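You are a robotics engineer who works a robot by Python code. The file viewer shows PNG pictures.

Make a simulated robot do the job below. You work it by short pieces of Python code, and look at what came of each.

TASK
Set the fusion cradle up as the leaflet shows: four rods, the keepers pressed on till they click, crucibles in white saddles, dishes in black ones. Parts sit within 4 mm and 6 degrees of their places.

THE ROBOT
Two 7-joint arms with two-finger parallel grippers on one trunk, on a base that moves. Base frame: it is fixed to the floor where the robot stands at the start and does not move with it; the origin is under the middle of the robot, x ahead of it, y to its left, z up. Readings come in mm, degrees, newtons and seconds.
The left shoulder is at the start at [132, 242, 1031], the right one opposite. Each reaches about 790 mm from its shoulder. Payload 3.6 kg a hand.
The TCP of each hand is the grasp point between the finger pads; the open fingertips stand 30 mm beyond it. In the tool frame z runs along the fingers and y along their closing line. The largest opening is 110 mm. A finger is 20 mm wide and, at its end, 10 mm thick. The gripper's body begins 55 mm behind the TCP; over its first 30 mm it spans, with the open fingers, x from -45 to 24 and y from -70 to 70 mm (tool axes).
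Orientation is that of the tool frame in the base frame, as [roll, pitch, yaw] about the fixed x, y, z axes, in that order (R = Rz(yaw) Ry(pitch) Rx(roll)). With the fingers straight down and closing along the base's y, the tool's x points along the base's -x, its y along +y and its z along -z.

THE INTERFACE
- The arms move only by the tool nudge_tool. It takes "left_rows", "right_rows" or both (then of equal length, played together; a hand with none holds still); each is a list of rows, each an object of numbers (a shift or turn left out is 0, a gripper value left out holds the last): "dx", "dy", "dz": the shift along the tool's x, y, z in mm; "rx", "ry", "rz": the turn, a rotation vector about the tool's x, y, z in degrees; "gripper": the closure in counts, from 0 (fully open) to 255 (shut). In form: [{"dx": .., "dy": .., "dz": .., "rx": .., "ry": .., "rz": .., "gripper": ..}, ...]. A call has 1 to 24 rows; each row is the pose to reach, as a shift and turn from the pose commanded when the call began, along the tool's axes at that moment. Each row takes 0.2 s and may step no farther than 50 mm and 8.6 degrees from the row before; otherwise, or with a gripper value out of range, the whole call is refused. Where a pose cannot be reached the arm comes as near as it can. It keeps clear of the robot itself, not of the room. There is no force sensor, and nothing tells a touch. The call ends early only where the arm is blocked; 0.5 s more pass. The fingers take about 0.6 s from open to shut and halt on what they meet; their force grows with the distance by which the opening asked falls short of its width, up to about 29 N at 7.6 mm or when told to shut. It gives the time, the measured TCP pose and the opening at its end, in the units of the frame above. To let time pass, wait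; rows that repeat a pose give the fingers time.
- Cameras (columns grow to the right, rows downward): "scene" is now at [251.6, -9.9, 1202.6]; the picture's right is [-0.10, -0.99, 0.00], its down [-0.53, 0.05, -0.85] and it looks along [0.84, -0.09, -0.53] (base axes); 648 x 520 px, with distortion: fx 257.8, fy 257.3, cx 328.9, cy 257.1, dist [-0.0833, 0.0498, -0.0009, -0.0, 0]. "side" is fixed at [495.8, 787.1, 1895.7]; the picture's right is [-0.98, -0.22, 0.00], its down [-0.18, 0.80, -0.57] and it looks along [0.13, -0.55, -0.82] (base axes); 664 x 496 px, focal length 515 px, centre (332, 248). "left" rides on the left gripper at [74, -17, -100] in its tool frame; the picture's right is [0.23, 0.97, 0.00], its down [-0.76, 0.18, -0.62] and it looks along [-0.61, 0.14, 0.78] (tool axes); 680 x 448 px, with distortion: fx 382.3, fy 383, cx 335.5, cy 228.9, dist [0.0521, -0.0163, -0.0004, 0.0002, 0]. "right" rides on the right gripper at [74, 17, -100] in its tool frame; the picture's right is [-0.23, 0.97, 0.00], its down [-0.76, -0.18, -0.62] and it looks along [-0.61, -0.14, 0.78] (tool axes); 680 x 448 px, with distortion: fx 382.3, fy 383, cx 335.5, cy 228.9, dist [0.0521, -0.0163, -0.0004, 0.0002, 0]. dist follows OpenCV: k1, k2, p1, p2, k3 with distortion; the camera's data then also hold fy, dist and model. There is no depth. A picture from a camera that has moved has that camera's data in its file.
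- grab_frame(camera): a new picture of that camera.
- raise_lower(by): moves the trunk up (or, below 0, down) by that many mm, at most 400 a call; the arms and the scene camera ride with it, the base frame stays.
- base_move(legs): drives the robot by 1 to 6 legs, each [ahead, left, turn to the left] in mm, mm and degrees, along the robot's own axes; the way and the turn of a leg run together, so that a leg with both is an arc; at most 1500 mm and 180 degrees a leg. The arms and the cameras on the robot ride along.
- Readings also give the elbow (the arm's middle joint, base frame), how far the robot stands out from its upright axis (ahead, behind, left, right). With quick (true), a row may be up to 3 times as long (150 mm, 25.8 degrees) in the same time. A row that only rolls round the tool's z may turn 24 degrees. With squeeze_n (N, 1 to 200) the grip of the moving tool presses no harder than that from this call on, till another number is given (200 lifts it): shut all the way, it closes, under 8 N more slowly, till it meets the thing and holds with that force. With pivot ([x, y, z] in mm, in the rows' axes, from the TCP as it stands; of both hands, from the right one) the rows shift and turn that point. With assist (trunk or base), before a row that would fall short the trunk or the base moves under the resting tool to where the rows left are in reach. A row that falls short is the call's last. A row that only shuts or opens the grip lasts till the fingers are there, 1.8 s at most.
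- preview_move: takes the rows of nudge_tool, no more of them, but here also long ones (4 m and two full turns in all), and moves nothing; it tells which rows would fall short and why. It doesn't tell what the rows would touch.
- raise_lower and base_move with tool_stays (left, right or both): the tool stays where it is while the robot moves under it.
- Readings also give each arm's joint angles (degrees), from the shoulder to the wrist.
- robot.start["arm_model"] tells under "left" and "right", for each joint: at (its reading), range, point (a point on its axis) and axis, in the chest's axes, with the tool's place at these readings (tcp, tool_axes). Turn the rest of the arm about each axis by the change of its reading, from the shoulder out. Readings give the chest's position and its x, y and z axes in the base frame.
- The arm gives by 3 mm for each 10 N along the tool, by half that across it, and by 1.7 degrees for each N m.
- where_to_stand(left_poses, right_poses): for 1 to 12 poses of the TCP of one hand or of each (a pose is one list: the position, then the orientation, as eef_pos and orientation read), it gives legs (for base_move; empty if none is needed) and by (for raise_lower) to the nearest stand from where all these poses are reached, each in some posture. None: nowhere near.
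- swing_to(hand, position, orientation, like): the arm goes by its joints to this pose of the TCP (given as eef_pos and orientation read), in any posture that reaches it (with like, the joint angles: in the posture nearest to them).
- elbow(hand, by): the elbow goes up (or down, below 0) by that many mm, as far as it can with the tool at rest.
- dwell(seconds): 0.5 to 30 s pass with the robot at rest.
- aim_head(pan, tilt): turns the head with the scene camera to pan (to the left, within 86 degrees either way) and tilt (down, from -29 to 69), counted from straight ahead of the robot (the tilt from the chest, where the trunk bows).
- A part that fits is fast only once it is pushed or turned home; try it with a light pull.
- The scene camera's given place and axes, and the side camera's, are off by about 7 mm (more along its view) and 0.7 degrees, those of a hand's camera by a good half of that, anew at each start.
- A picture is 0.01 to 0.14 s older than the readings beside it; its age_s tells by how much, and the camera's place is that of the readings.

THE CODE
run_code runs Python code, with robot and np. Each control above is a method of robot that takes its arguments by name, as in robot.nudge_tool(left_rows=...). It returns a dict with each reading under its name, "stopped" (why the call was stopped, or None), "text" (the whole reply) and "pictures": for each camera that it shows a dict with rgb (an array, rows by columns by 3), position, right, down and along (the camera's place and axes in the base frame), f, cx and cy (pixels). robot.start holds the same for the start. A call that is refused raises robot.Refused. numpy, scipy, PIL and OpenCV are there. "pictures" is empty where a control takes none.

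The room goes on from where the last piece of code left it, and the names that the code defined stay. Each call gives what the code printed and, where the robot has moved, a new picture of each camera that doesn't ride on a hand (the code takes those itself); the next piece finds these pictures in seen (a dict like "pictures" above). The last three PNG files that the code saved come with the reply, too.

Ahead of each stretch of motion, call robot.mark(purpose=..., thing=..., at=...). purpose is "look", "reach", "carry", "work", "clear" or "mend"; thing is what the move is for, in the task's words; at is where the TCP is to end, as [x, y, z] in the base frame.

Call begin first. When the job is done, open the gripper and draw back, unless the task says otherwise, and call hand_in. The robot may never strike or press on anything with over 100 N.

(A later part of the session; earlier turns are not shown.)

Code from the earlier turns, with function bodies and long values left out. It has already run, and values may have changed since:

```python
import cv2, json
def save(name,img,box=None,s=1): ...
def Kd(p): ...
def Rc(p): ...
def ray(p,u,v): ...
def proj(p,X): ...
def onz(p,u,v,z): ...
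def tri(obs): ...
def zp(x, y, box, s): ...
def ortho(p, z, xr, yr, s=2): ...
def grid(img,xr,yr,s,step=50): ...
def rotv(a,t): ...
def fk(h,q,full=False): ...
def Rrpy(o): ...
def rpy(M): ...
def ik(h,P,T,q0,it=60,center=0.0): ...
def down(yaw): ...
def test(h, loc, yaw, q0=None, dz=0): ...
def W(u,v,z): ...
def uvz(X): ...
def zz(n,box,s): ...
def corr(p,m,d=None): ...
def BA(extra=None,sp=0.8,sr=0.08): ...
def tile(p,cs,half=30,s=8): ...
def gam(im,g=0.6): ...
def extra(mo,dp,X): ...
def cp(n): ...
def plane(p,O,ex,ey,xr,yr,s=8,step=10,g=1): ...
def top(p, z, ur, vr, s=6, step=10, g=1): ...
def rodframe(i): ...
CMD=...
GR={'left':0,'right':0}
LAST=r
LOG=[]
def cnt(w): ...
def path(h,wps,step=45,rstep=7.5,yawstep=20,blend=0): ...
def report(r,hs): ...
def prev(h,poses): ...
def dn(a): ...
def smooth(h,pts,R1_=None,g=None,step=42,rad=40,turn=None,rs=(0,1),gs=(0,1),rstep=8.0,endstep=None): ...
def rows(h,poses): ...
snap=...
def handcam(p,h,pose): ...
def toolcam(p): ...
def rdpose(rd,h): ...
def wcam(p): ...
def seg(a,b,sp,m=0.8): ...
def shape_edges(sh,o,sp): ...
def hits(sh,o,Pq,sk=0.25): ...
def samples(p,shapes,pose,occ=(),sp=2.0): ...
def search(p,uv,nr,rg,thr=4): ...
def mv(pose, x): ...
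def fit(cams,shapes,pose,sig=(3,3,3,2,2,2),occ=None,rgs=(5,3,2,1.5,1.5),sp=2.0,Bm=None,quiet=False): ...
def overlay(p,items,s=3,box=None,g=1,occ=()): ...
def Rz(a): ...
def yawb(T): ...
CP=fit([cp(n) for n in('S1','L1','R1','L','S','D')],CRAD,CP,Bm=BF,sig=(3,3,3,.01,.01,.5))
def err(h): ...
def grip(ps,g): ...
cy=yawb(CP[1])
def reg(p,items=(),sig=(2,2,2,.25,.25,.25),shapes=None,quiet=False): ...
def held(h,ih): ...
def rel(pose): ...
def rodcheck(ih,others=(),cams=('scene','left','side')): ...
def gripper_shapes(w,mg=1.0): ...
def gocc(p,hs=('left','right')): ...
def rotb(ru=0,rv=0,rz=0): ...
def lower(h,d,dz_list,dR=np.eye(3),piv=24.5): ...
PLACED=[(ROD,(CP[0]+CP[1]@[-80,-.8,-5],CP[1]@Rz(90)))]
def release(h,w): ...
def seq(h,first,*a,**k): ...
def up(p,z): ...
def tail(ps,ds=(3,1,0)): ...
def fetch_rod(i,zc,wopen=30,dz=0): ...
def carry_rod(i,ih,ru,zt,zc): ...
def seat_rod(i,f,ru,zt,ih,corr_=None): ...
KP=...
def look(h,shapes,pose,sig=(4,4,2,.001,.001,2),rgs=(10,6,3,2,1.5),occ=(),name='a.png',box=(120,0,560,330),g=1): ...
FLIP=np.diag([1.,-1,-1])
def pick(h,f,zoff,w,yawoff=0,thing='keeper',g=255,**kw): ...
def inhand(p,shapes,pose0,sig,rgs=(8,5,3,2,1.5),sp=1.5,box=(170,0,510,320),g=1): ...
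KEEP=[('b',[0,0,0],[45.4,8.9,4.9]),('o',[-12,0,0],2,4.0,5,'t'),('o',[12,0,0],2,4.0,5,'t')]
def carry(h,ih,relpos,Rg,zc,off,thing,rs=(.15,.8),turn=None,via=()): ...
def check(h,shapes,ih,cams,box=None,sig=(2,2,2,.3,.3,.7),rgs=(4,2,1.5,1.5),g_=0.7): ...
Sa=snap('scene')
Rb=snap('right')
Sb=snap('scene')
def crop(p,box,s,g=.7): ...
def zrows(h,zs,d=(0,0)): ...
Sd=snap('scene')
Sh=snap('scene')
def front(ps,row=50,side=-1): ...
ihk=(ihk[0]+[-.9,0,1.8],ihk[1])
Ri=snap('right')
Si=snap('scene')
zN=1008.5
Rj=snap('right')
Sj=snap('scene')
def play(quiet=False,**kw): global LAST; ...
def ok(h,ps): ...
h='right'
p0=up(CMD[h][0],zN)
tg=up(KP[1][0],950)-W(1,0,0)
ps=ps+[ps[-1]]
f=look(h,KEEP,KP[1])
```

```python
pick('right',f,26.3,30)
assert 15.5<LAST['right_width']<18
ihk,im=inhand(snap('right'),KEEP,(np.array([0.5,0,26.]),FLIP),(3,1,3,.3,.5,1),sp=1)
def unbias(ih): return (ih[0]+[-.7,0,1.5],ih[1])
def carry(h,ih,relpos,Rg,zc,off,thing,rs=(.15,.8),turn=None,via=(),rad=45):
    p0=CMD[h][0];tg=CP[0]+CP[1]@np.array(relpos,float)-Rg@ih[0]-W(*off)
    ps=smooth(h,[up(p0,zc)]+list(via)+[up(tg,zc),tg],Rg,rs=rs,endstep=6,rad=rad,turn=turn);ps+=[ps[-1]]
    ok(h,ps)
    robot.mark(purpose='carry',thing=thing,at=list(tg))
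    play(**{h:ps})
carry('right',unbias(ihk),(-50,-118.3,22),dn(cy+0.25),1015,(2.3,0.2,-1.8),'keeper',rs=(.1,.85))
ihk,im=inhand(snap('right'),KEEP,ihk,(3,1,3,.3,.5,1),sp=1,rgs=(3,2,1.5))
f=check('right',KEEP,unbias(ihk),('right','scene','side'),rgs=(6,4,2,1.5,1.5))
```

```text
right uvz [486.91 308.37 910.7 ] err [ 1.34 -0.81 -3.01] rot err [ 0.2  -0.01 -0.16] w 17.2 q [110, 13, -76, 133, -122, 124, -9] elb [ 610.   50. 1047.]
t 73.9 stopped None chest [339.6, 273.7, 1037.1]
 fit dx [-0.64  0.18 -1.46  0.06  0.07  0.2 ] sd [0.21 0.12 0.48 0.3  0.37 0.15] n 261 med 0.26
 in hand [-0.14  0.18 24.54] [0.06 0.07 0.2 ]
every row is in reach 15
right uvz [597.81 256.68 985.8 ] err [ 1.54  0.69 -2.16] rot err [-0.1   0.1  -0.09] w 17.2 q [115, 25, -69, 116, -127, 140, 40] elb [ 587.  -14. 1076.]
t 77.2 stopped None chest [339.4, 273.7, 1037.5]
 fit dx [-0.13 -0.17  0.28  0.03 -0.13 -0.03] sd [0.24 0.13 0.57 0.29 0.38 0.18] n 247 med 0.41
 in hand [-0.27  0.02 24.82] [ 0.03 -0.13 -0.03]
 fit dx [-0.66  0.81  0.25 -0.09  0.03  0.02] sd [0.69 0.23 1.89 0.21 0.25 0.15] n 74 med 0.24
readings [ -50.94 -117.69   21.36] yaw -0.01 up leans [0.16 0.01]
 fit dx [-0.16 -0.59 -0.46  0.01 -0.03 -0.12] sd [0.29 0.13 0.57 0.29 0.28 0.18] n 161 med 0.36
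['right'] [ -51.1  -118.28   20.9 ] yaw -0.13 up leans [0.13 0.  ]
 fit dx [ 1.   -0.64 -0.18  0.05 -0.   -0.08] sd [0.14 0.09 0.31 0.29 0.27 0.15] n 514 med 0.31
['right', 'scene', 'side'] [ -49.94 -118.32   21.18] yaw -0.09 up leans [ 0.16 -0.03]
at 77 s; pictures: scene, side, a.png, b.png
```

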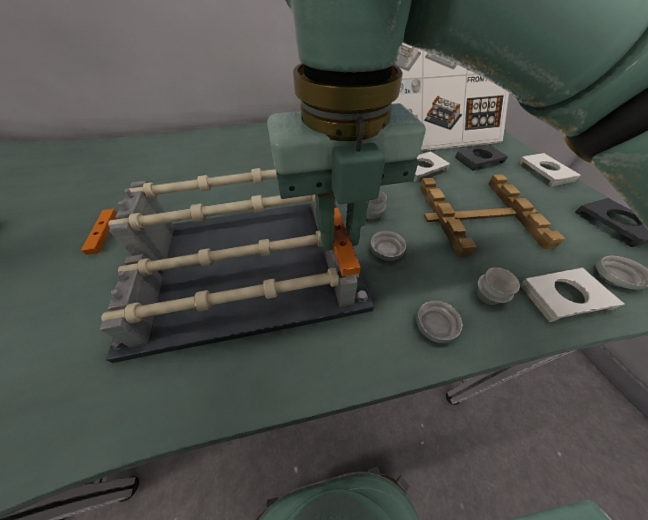

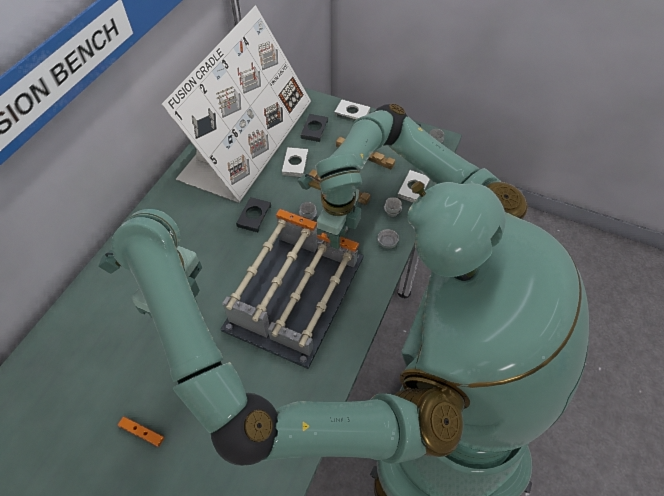

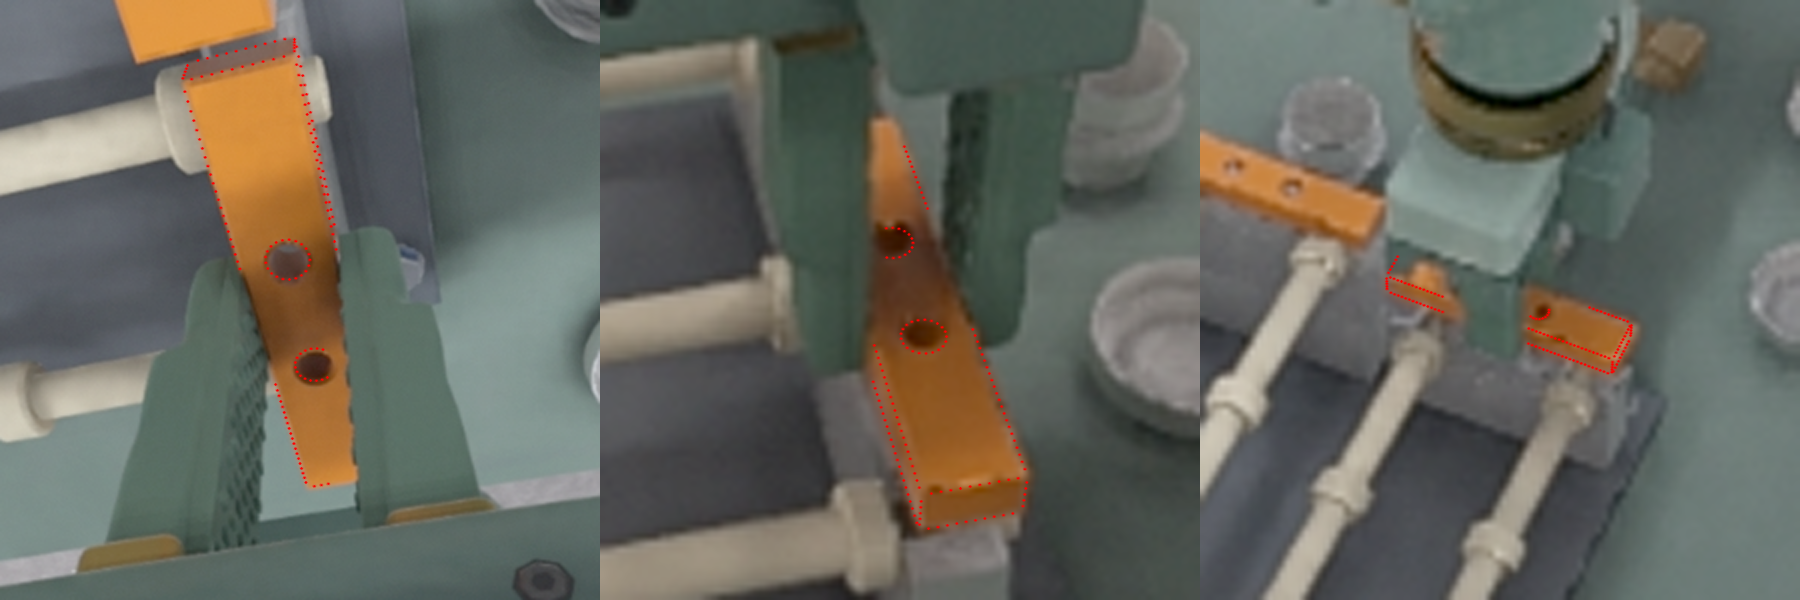

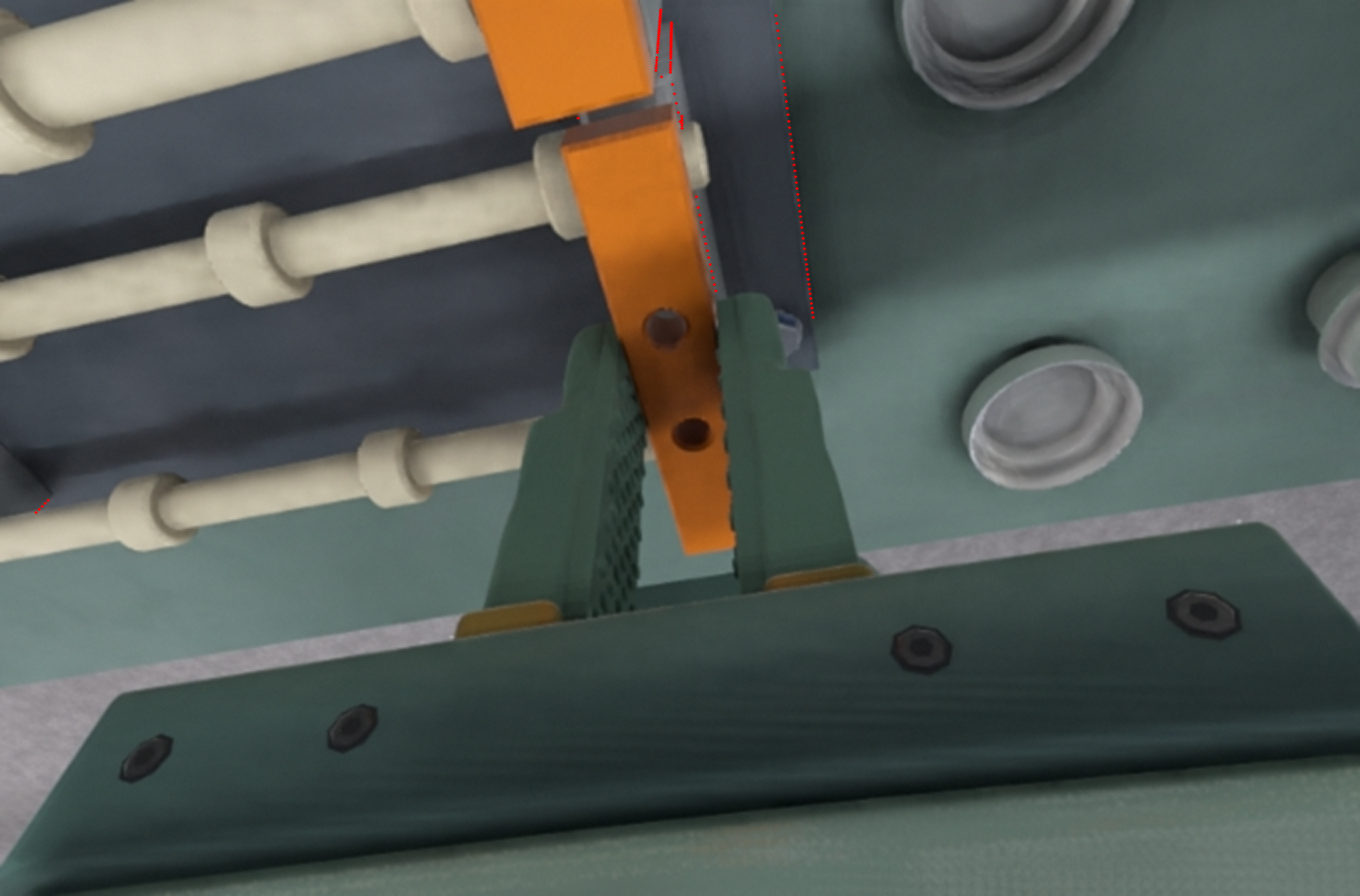

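```python
def press(h,f,relpos,row,side,pull=1.5):
    e=rel(f)-np.array(relpos);e0=err(h)[2];zN=CMD[h][0][2]-e[2]
    robot.mark(purpose='work',thing='keeper',at=list(up(CMD[h][0],zN)))
    H=e[2];ya=yawb(f[1])-cy;ya=(ya+90)%180-90
    ps=zrows(h,[zN+H-1.5,zN+H-5,zN+4,zN,zN-4,zN-8,zN-8,zN-8,zN-8],-e[:2])
    if abs(ya)>.2: ps=[(p,rotb(rz=-ya)@R_,g) for p,R_,g in ps]
    play(**{h:ps})
    Ra=snap(h);Sa=snap('scene');za=LAST[h+'_eef_pos'][2];zN2=za-e0
    print('planned rest',zN,'by reading',zN2)
    save('a.png',crop(Ra,(260,0,410,290),4))
    assert abs(zN2-zN)<1.3,'not at its seat'
    zN=(zN+2*zN2)/3
    play(**{h:zrows(h,[zN-3,zN+pull-.5,zN+pull,zN+pull,zN+pull])})
    Rb=snap(h);Sb=snap('scene');print('rise under pull',LAST[h+'_eef_pos'][2]-za,'pull mm',e0-err(h)[2])
    save('a.png',np.hstack([crop(p,(260,0,410,290),4) for p in(Ra,Rb)]))
    save('b.png',front((Sa,Sb),row,side))
    return zN
zN=press('right',f,(-50,-118.3,7.5),-50,-1)
```

```text
right uvz [597.74 255.96 972.9 ] err [ 1.53 -0.05  6.62] rot err [ 0.   -0.4  -0.09] w 17.2 q [113, 26, -70, 117, -128, 138, 42] elb [ 587.  -20. 1066.]
t 79.1 stopped None chest [337.7, 274.3, 1037.4]
planned rest 974.2810411728406 by reading 975.0585872620265
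right uvz [597.41 255.59 976.  ] err [ 1.19 -0.43 -0.3 ] rot err [ 0.   -0.2  -0.09] w 17.2 q [113, 25, -69, 117, -128, 138, 42] elb [ 590.  -20. 1069.]
t 80.4 stopped None chest [338.9, 275.5, 1037.1]
rise under pull 3.1000000000000227 pull mm -1.8591820297286858
at 80 s; pictures: scene, side, a.png, b.png
```

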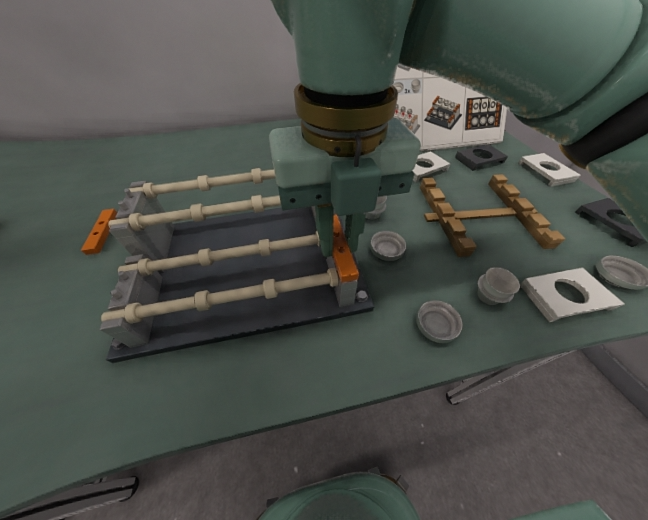

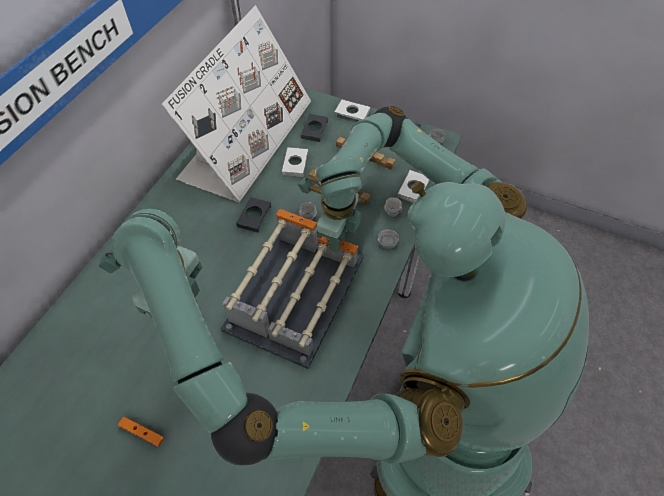

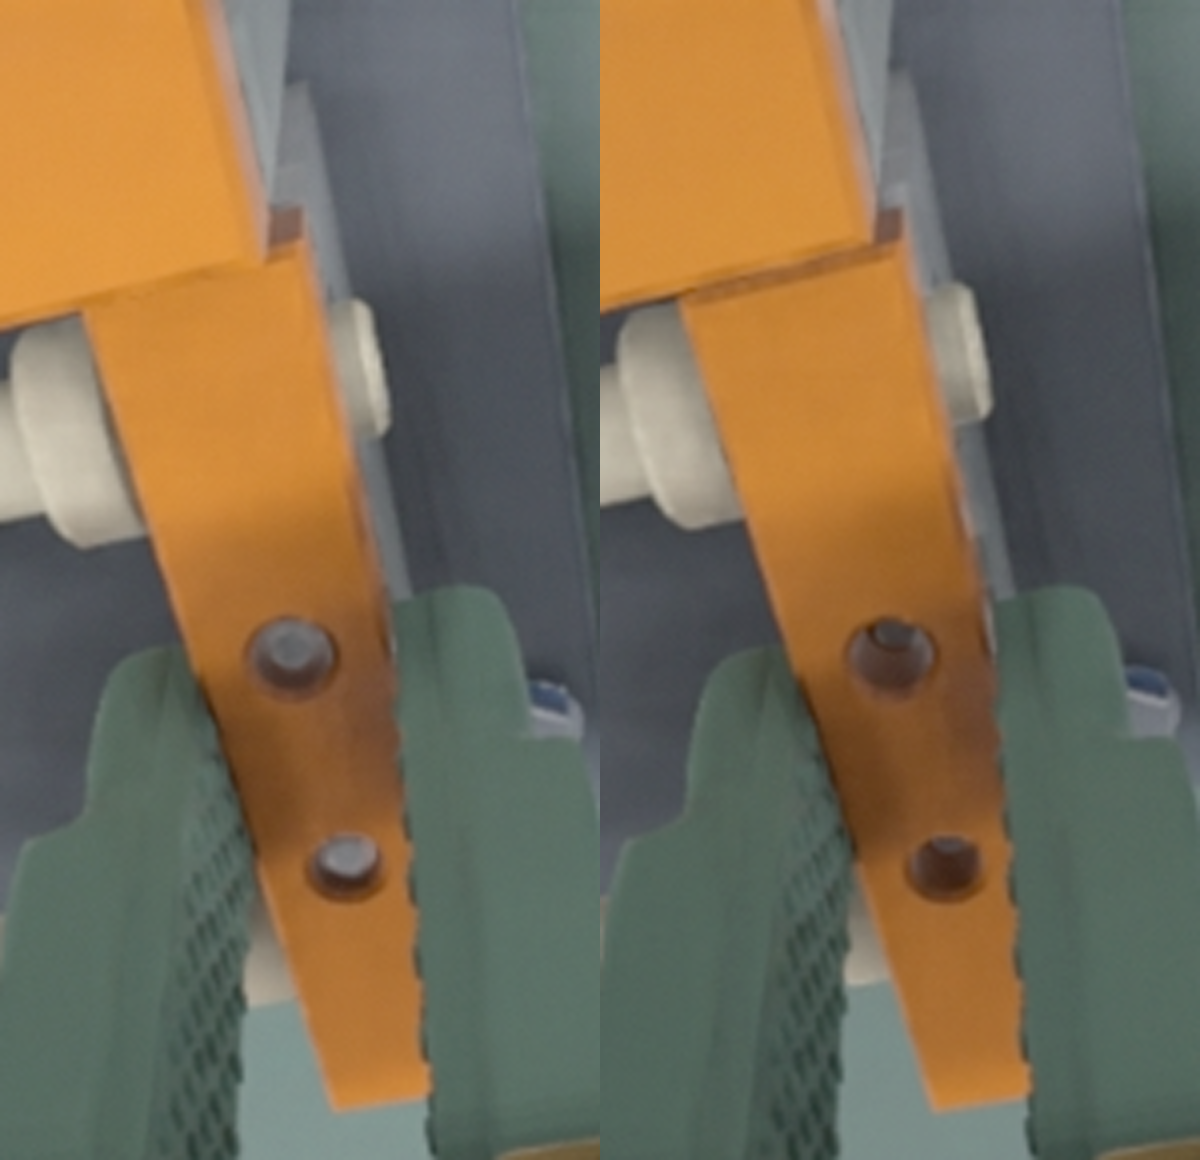

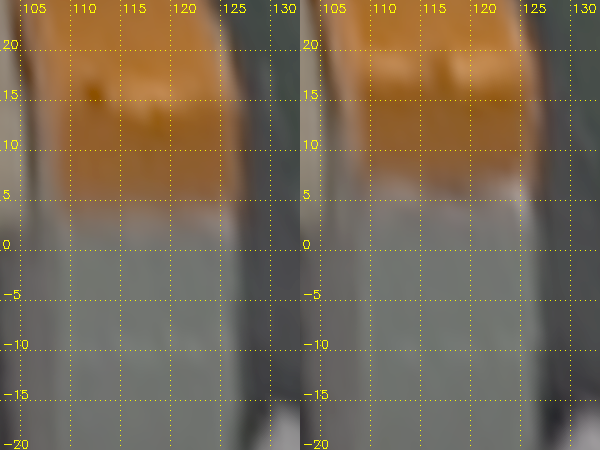

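```python
h='right';zN=974.5
robot.mark(purpose='mend',thing='keeper',at=list(up(CMD[h][0],zN)))
play(right=zrows(h,[zN+8,zN+15,zN+19,zN+19,zN+14,zN+9,zN+4,zN,zN-4,zN-8,zN-9,zN-9,zN-9,zN-9],(0,0.1)))
Ra=snap(h);Sa=snap('scene');za=LAST[h+'_eef_pos'][2]
iha,im=inhand(Ra,KEEP,ihk,(3,1,3,.3,.5,1),sp=1,rgs=(5,3,2,1.5))
robot.mark(purpose='work',thing='keeper',at=list(up(CMD[h][0],zN+3)))
play(right=zrows(h,[zN-5,zN-2]),quiet=True)
play(right=zrows(h,[zN-1.5,zN-1,zN+1,zN+3,zN+3,zN+3]),squeeze_n=4)
Rb=snap(h);Sb=snap('scene');print('hand rose',LAST[h+'_eef_pos'][2]-za)
ihb,im=inhand(Rb,KEEP,ihk,(3,1,3,.3,.5,1),sp=1,rgs=(8,5,3,2,1.5))
save('a.png',np.hstack([crop(p,(260,0,410,290),4) for p in(Ra,Rb)]))
save('b.png',front((Sa,Sb),-50,-1))
```

```text
right uvz [597.35 255.37 972.5 ] err [ 1.13 -0.74  7.  ] rot err [ 0.   -0.4  -0.09] w 17.2 q [113, 26, -70, 117, -128, 138, 42] elb [ 589.  -19. 1070.]
t 83.3 stopped None chest [338.0, 274.5, 1039.5]
 fit dx [-0.13 -0.06  0.08  0.06 -0.06 -0.3 ] sd [0.32 0.14 0.6  0.29 0.39 0.17] n 228 med 0.41
 in hand [-0.41 -0.04 24.9 ] [ 0.06 -0.06 -0.3 ]
right uvz [596.8  256.08 975.4 ] err [ 0.59 -0.03 -2.1 ] rot err [ 0.   -0.3  -0.09] w 17.9 q [114, 26, -70, 117, -127, 138, 42] elb [ 588.  -17. 1072.]
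t 85.3 stopped None chest [339.5, 274.8, 1037.7]
hand rose 2.8999999999999773
 fit dx [-1.08 -0.25  1.48  0.04  0.07 -0.21] sd [0.28 0.12 0.54 0.29 0.39 0.17] n 250 med 0.33
 in hand [-1.35 -0.23 26.3 ] [ 0.04  0.07 -0.21]
at 85 s; pictures: scene, side, a.png, b.png
```

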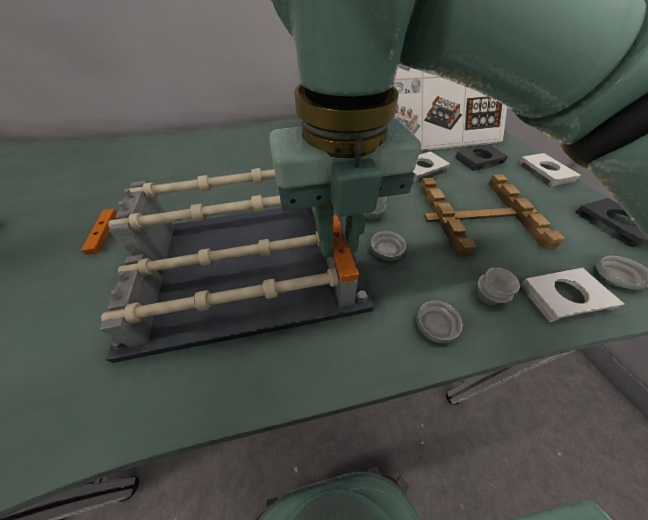

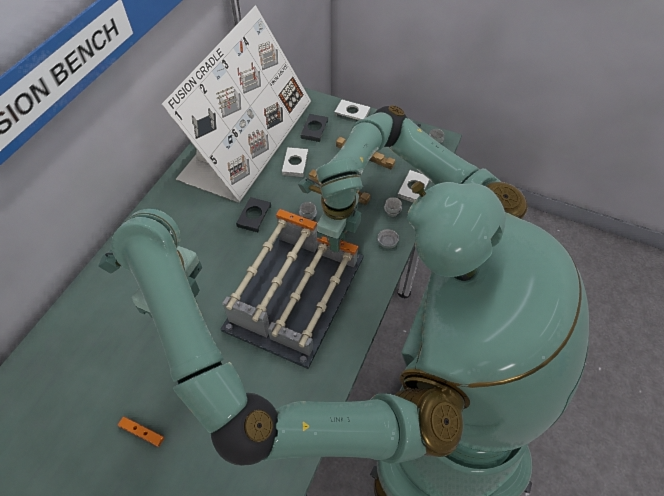

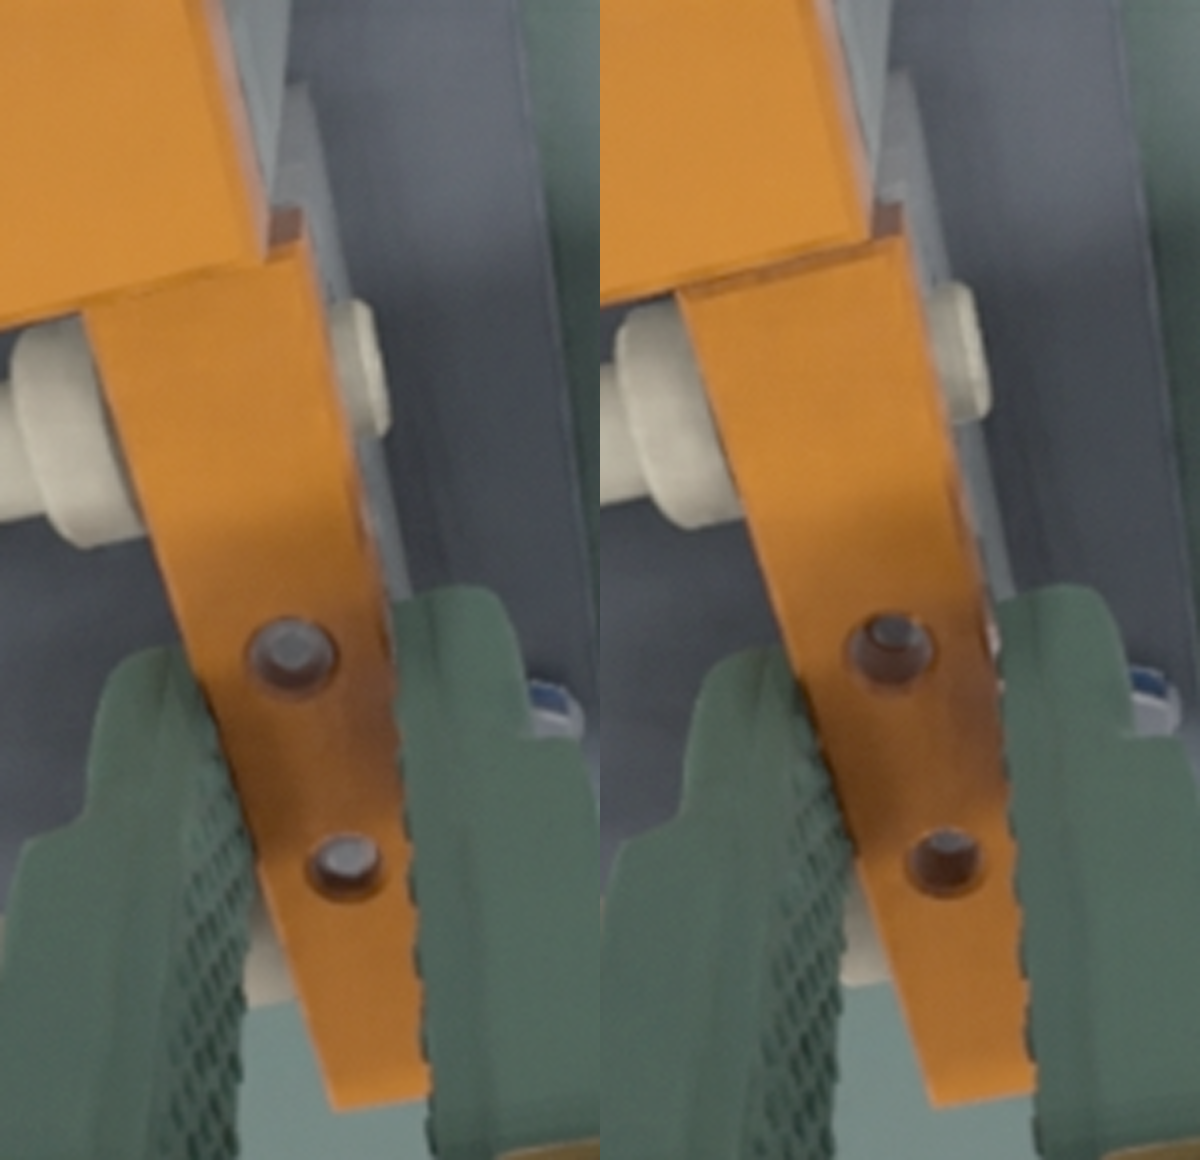

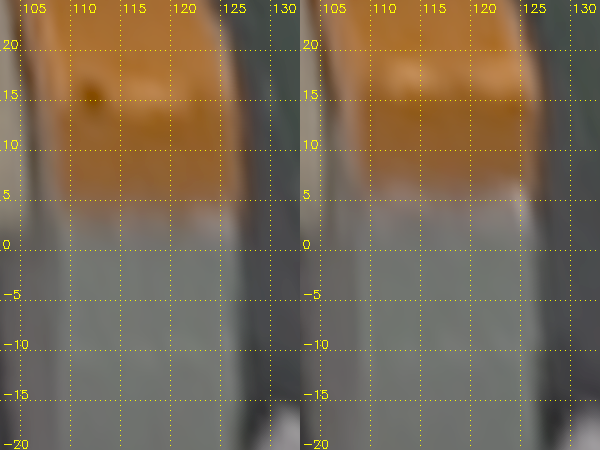

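```python
robot.mark(purpose='mend',thing='keeper',at=list(CMD[h][0]))
p0,R0=CMD[h]
play(right=[(p0,R0,cnt(26))]*2,squeeze_n=200)
Rk=snap(h);Sk=snap('scene');Lk=snap('left');Dk=snap('side')
ihb,im=inhand(Rk,KEEP,ihk,(3,2,3,.3,.5,1),sp=1,rgs=(8,5,3,2,1.5))
save('a.png',np.hstack([crop(p,(260,0,410,290),4) for p in(Ra,Rb,Rk)]))
save('b.png',front((Sa,Sb,Sk),-50,-1))
save('c.png',np.vstack([crop(Lk,(560,220,680,340),9),cv2.resize(crop(Dk,(265,200,370,265),10),(1080,668))]))
```

```text
right uvz [597.38 256.8  975.5 ] err [ 1.16  0.69 -2.  ] rot err [ 0.   -0.3  -0.09] w 25.7 q [114, 25, -70, 117, -127, 138, 42] elb [ 590.  -18. 1071.]
t 86.1 stopped None chest [339.4, 274.9, 1037.7]
 fit dx [-0.62  0.28  3.33  0.    0.17 -0.28] sd [0.28 0.09 0.53 0.29 0.39 0.15] n 378 med 0.37
 in hand [-0.89  0.29 28.15] [ 0.    0.17 -0.28]
at 86 s; pictures: scene, side, a.png, b.png, c.png
```

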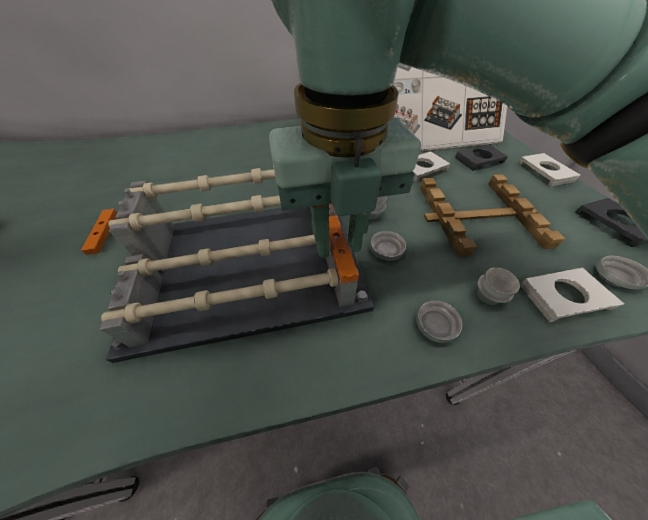

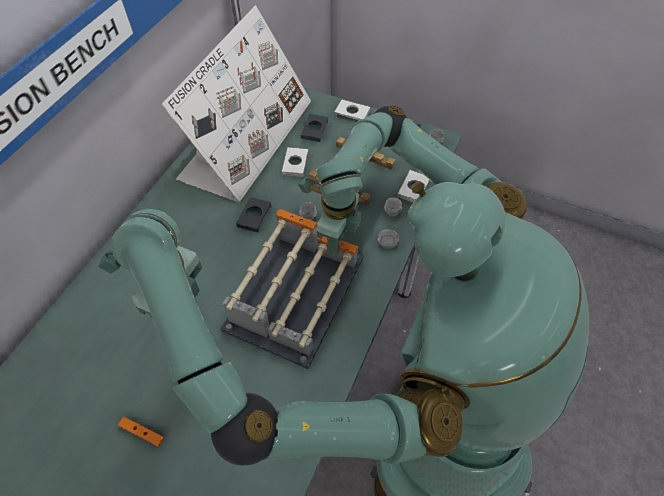

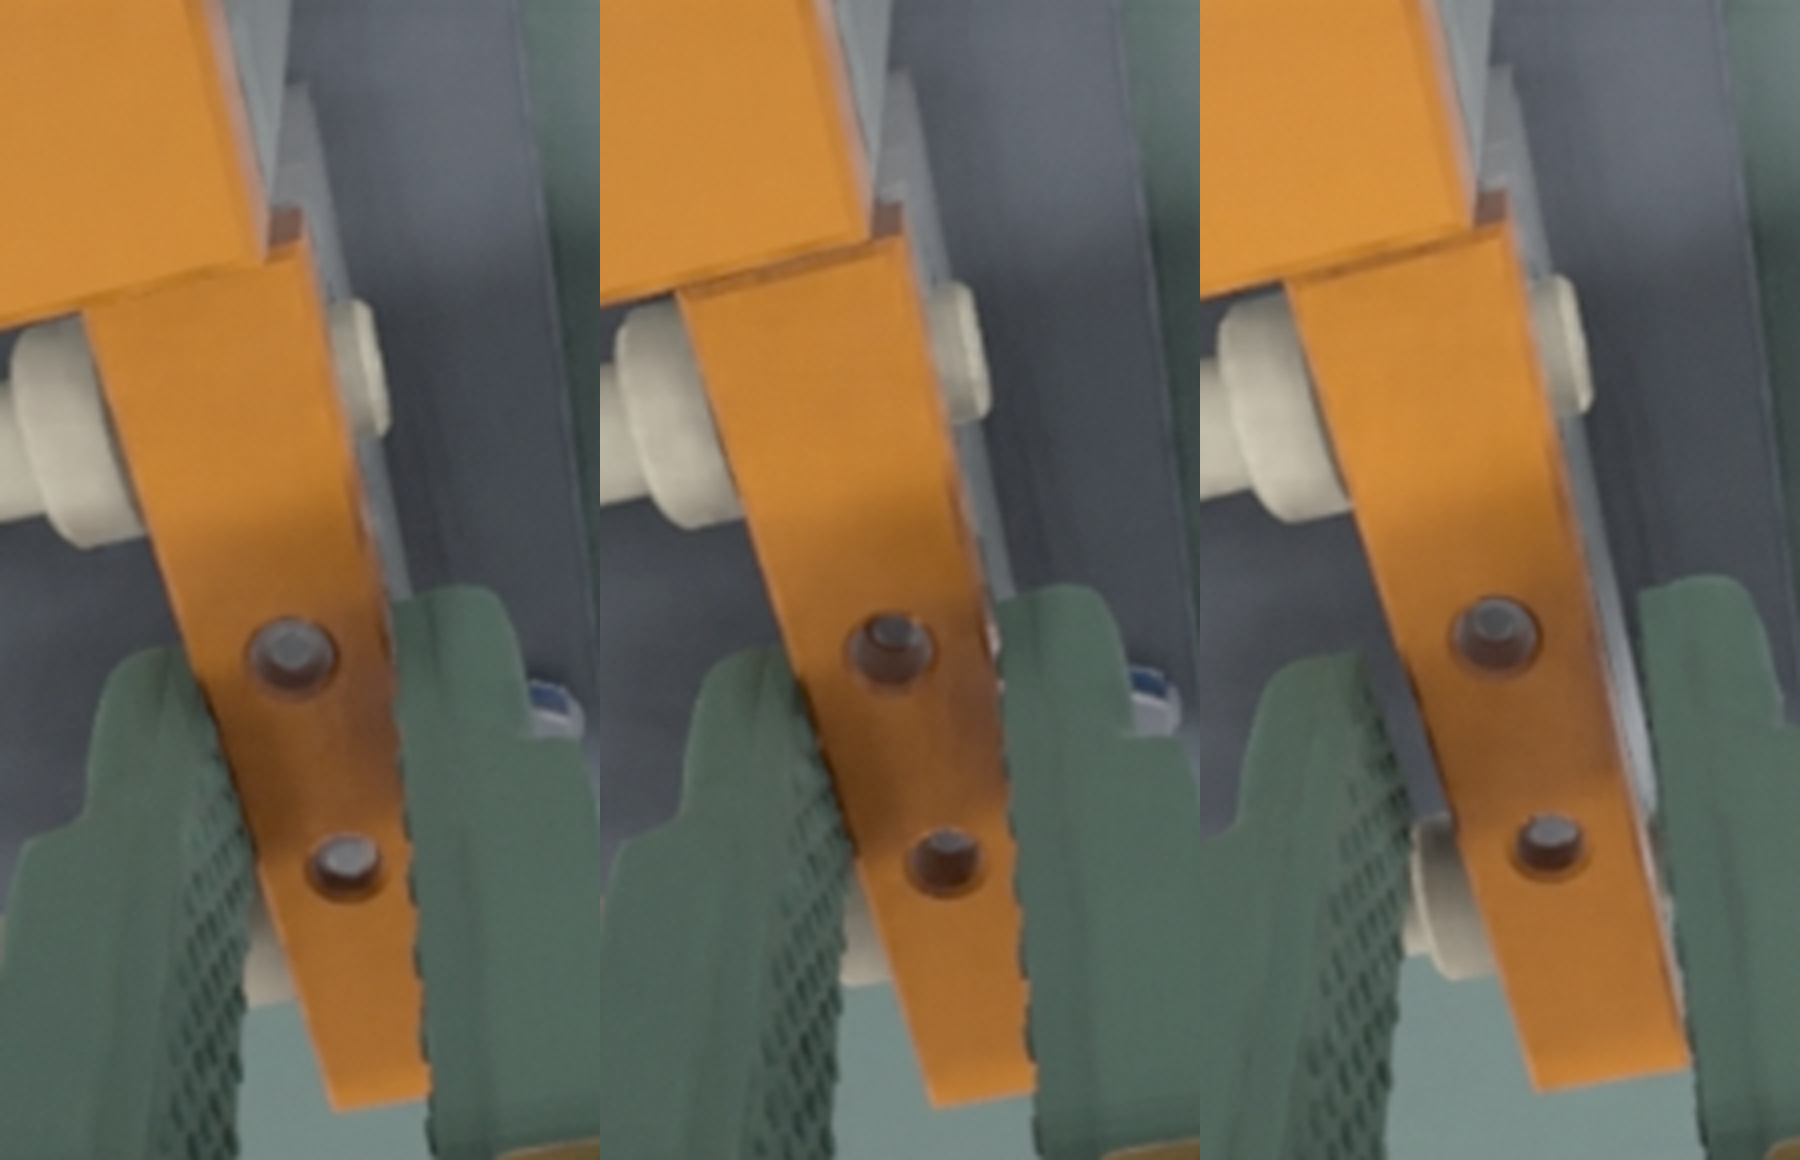

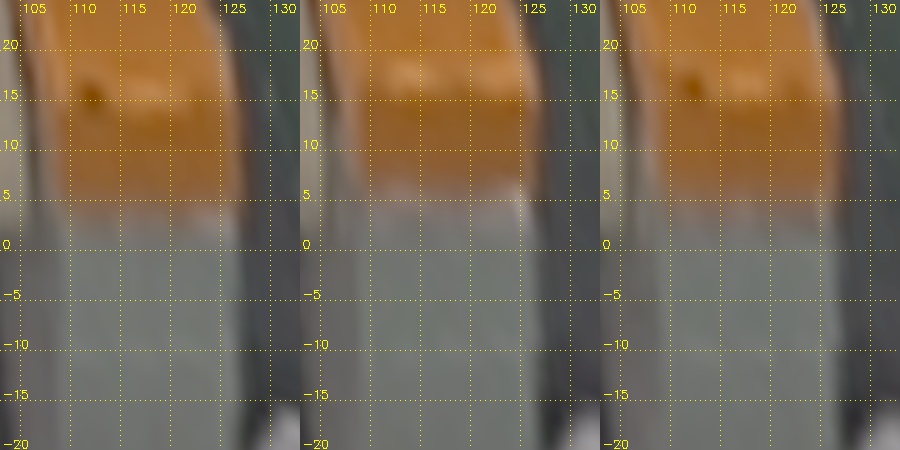

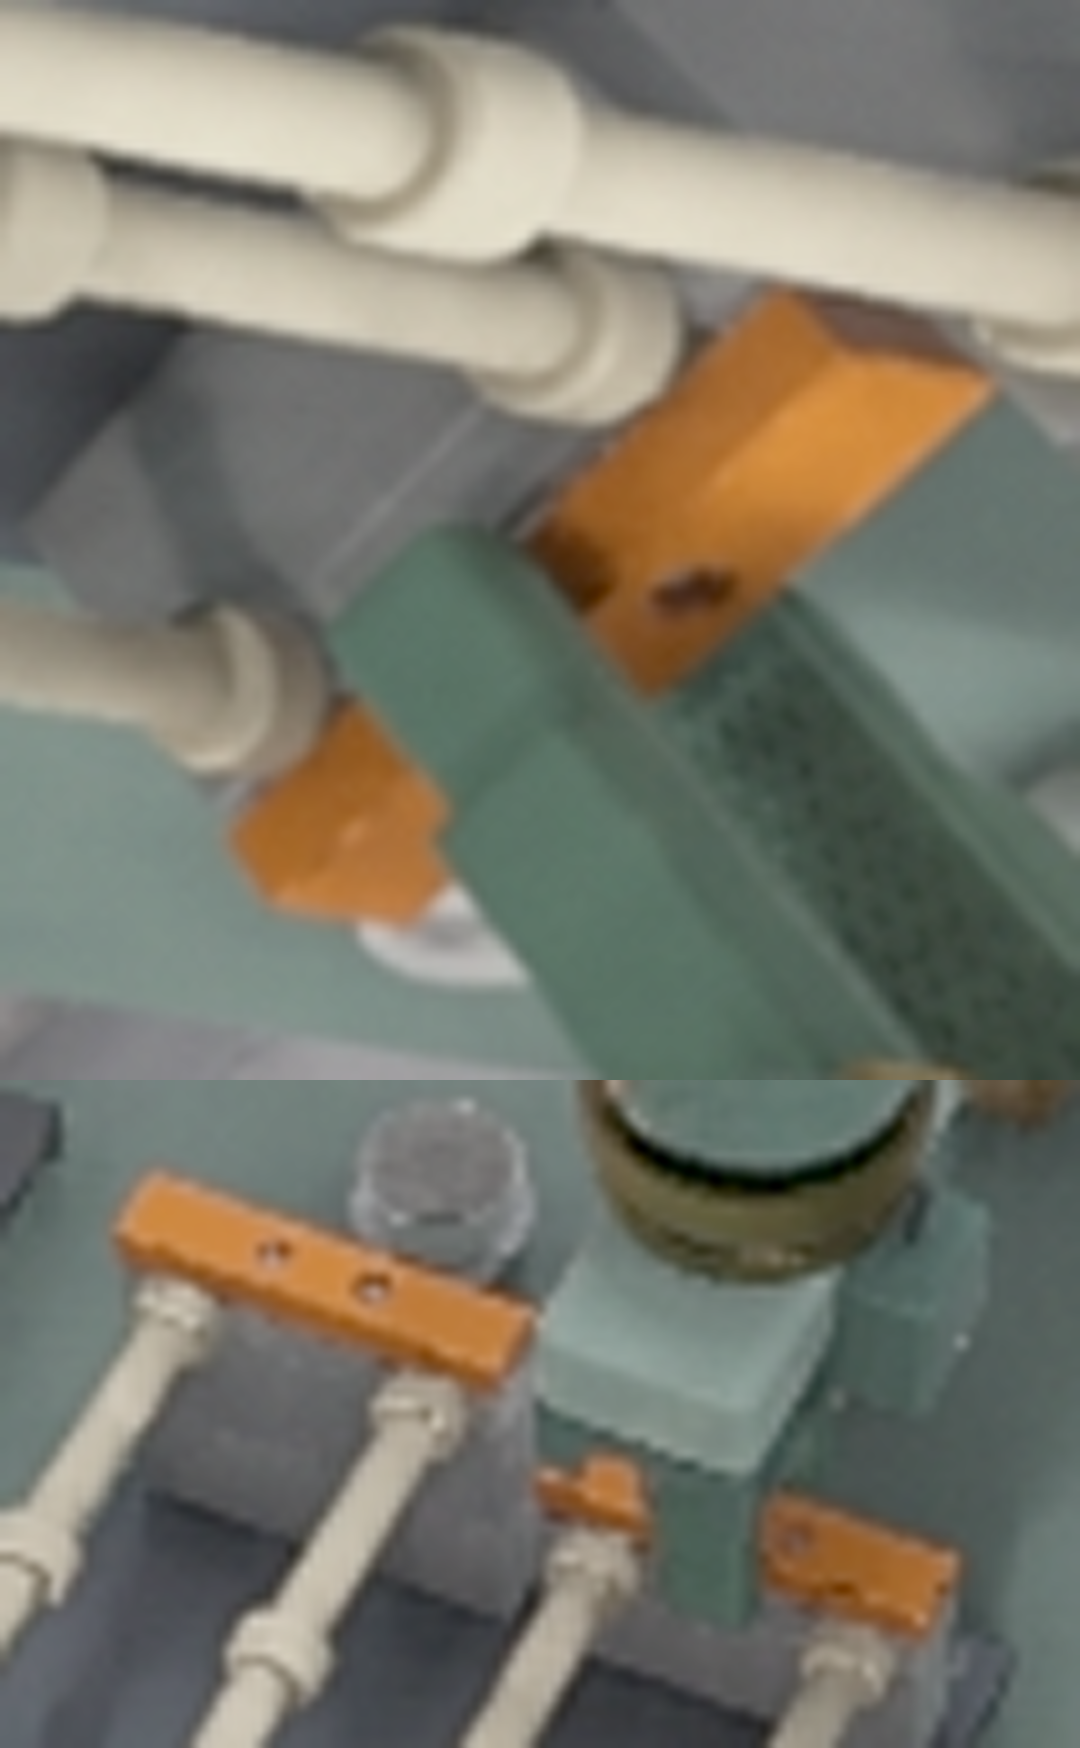

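```python
p0,R0=CMD[h];p1=p0+W(0.2,-0.3,-1.5);zN=p1[2]-1.1
robot.mark(purpose='mend',thing='keeper',at=list(up(p1,zN)))
ps=[(p1,R0,cnt(26)),(p1,R0,255)]+[(up(p1,zN+z),R0,255) for z in(6,14,19,19,14,9,4,0,-4,-7,-8,-8,-8)]
play(right=ps)
Ra2=snap(h);Sa2=snap('scene')
robot.mark(purpose='clear',thing='keeper',at=list(up(p1,zN)))
play(right=[(up(p1,zN-4),R0,255),(up(p1,zN-2.5),R0,255),(up(p1,zN-2.5),R0,cnt(26)),(up(p1,zN+1.5),R0,cnt(26)),(up(p1,zN+2.6),R0,cnt(26)),(up(p1,zN+2.6),R0,cnt(26))])
Rm=snap(h);Sm=snap('scene');Lm=snap('left')
save('a.png',np.hstack([crop(p,(260,0,410,290),4) for p in(Rk,Ra2,Rm)]))
save('b.png',front((Sk,Sa2,Sm),-50,-1))
save('c.png',np.hstack([crop(p,(570,240,680,330),8) for p in(Lk,Lm)]))
```

```text
right uvz [597.19 255.14 973.5 ] err [ 0.78 -0.68  6.6 ] rot err [ 0.1  -0.3  -0.19] w 17.2 q [114, 26, -70, 117, -127, 137, 42] elb [ 589.  -18. 1071.]
t 89.4 stopped None chest [338.8, 276.1, 1038.5]
right uvz [597.5 255.1 975.5] err [ 1.09 -0.72 -2.  ] rot err [ 0.1  -0.4  -0.19] w 26.1 q [114, 26, -70, 117, -127, 137, 42] elb [ 592.  -16. 1072.]
t 90.9 stopped None chest [339.5, 275.2, 1038.1]
at 91 s; pictures: scene, side, a.png, b.png, c.png
```

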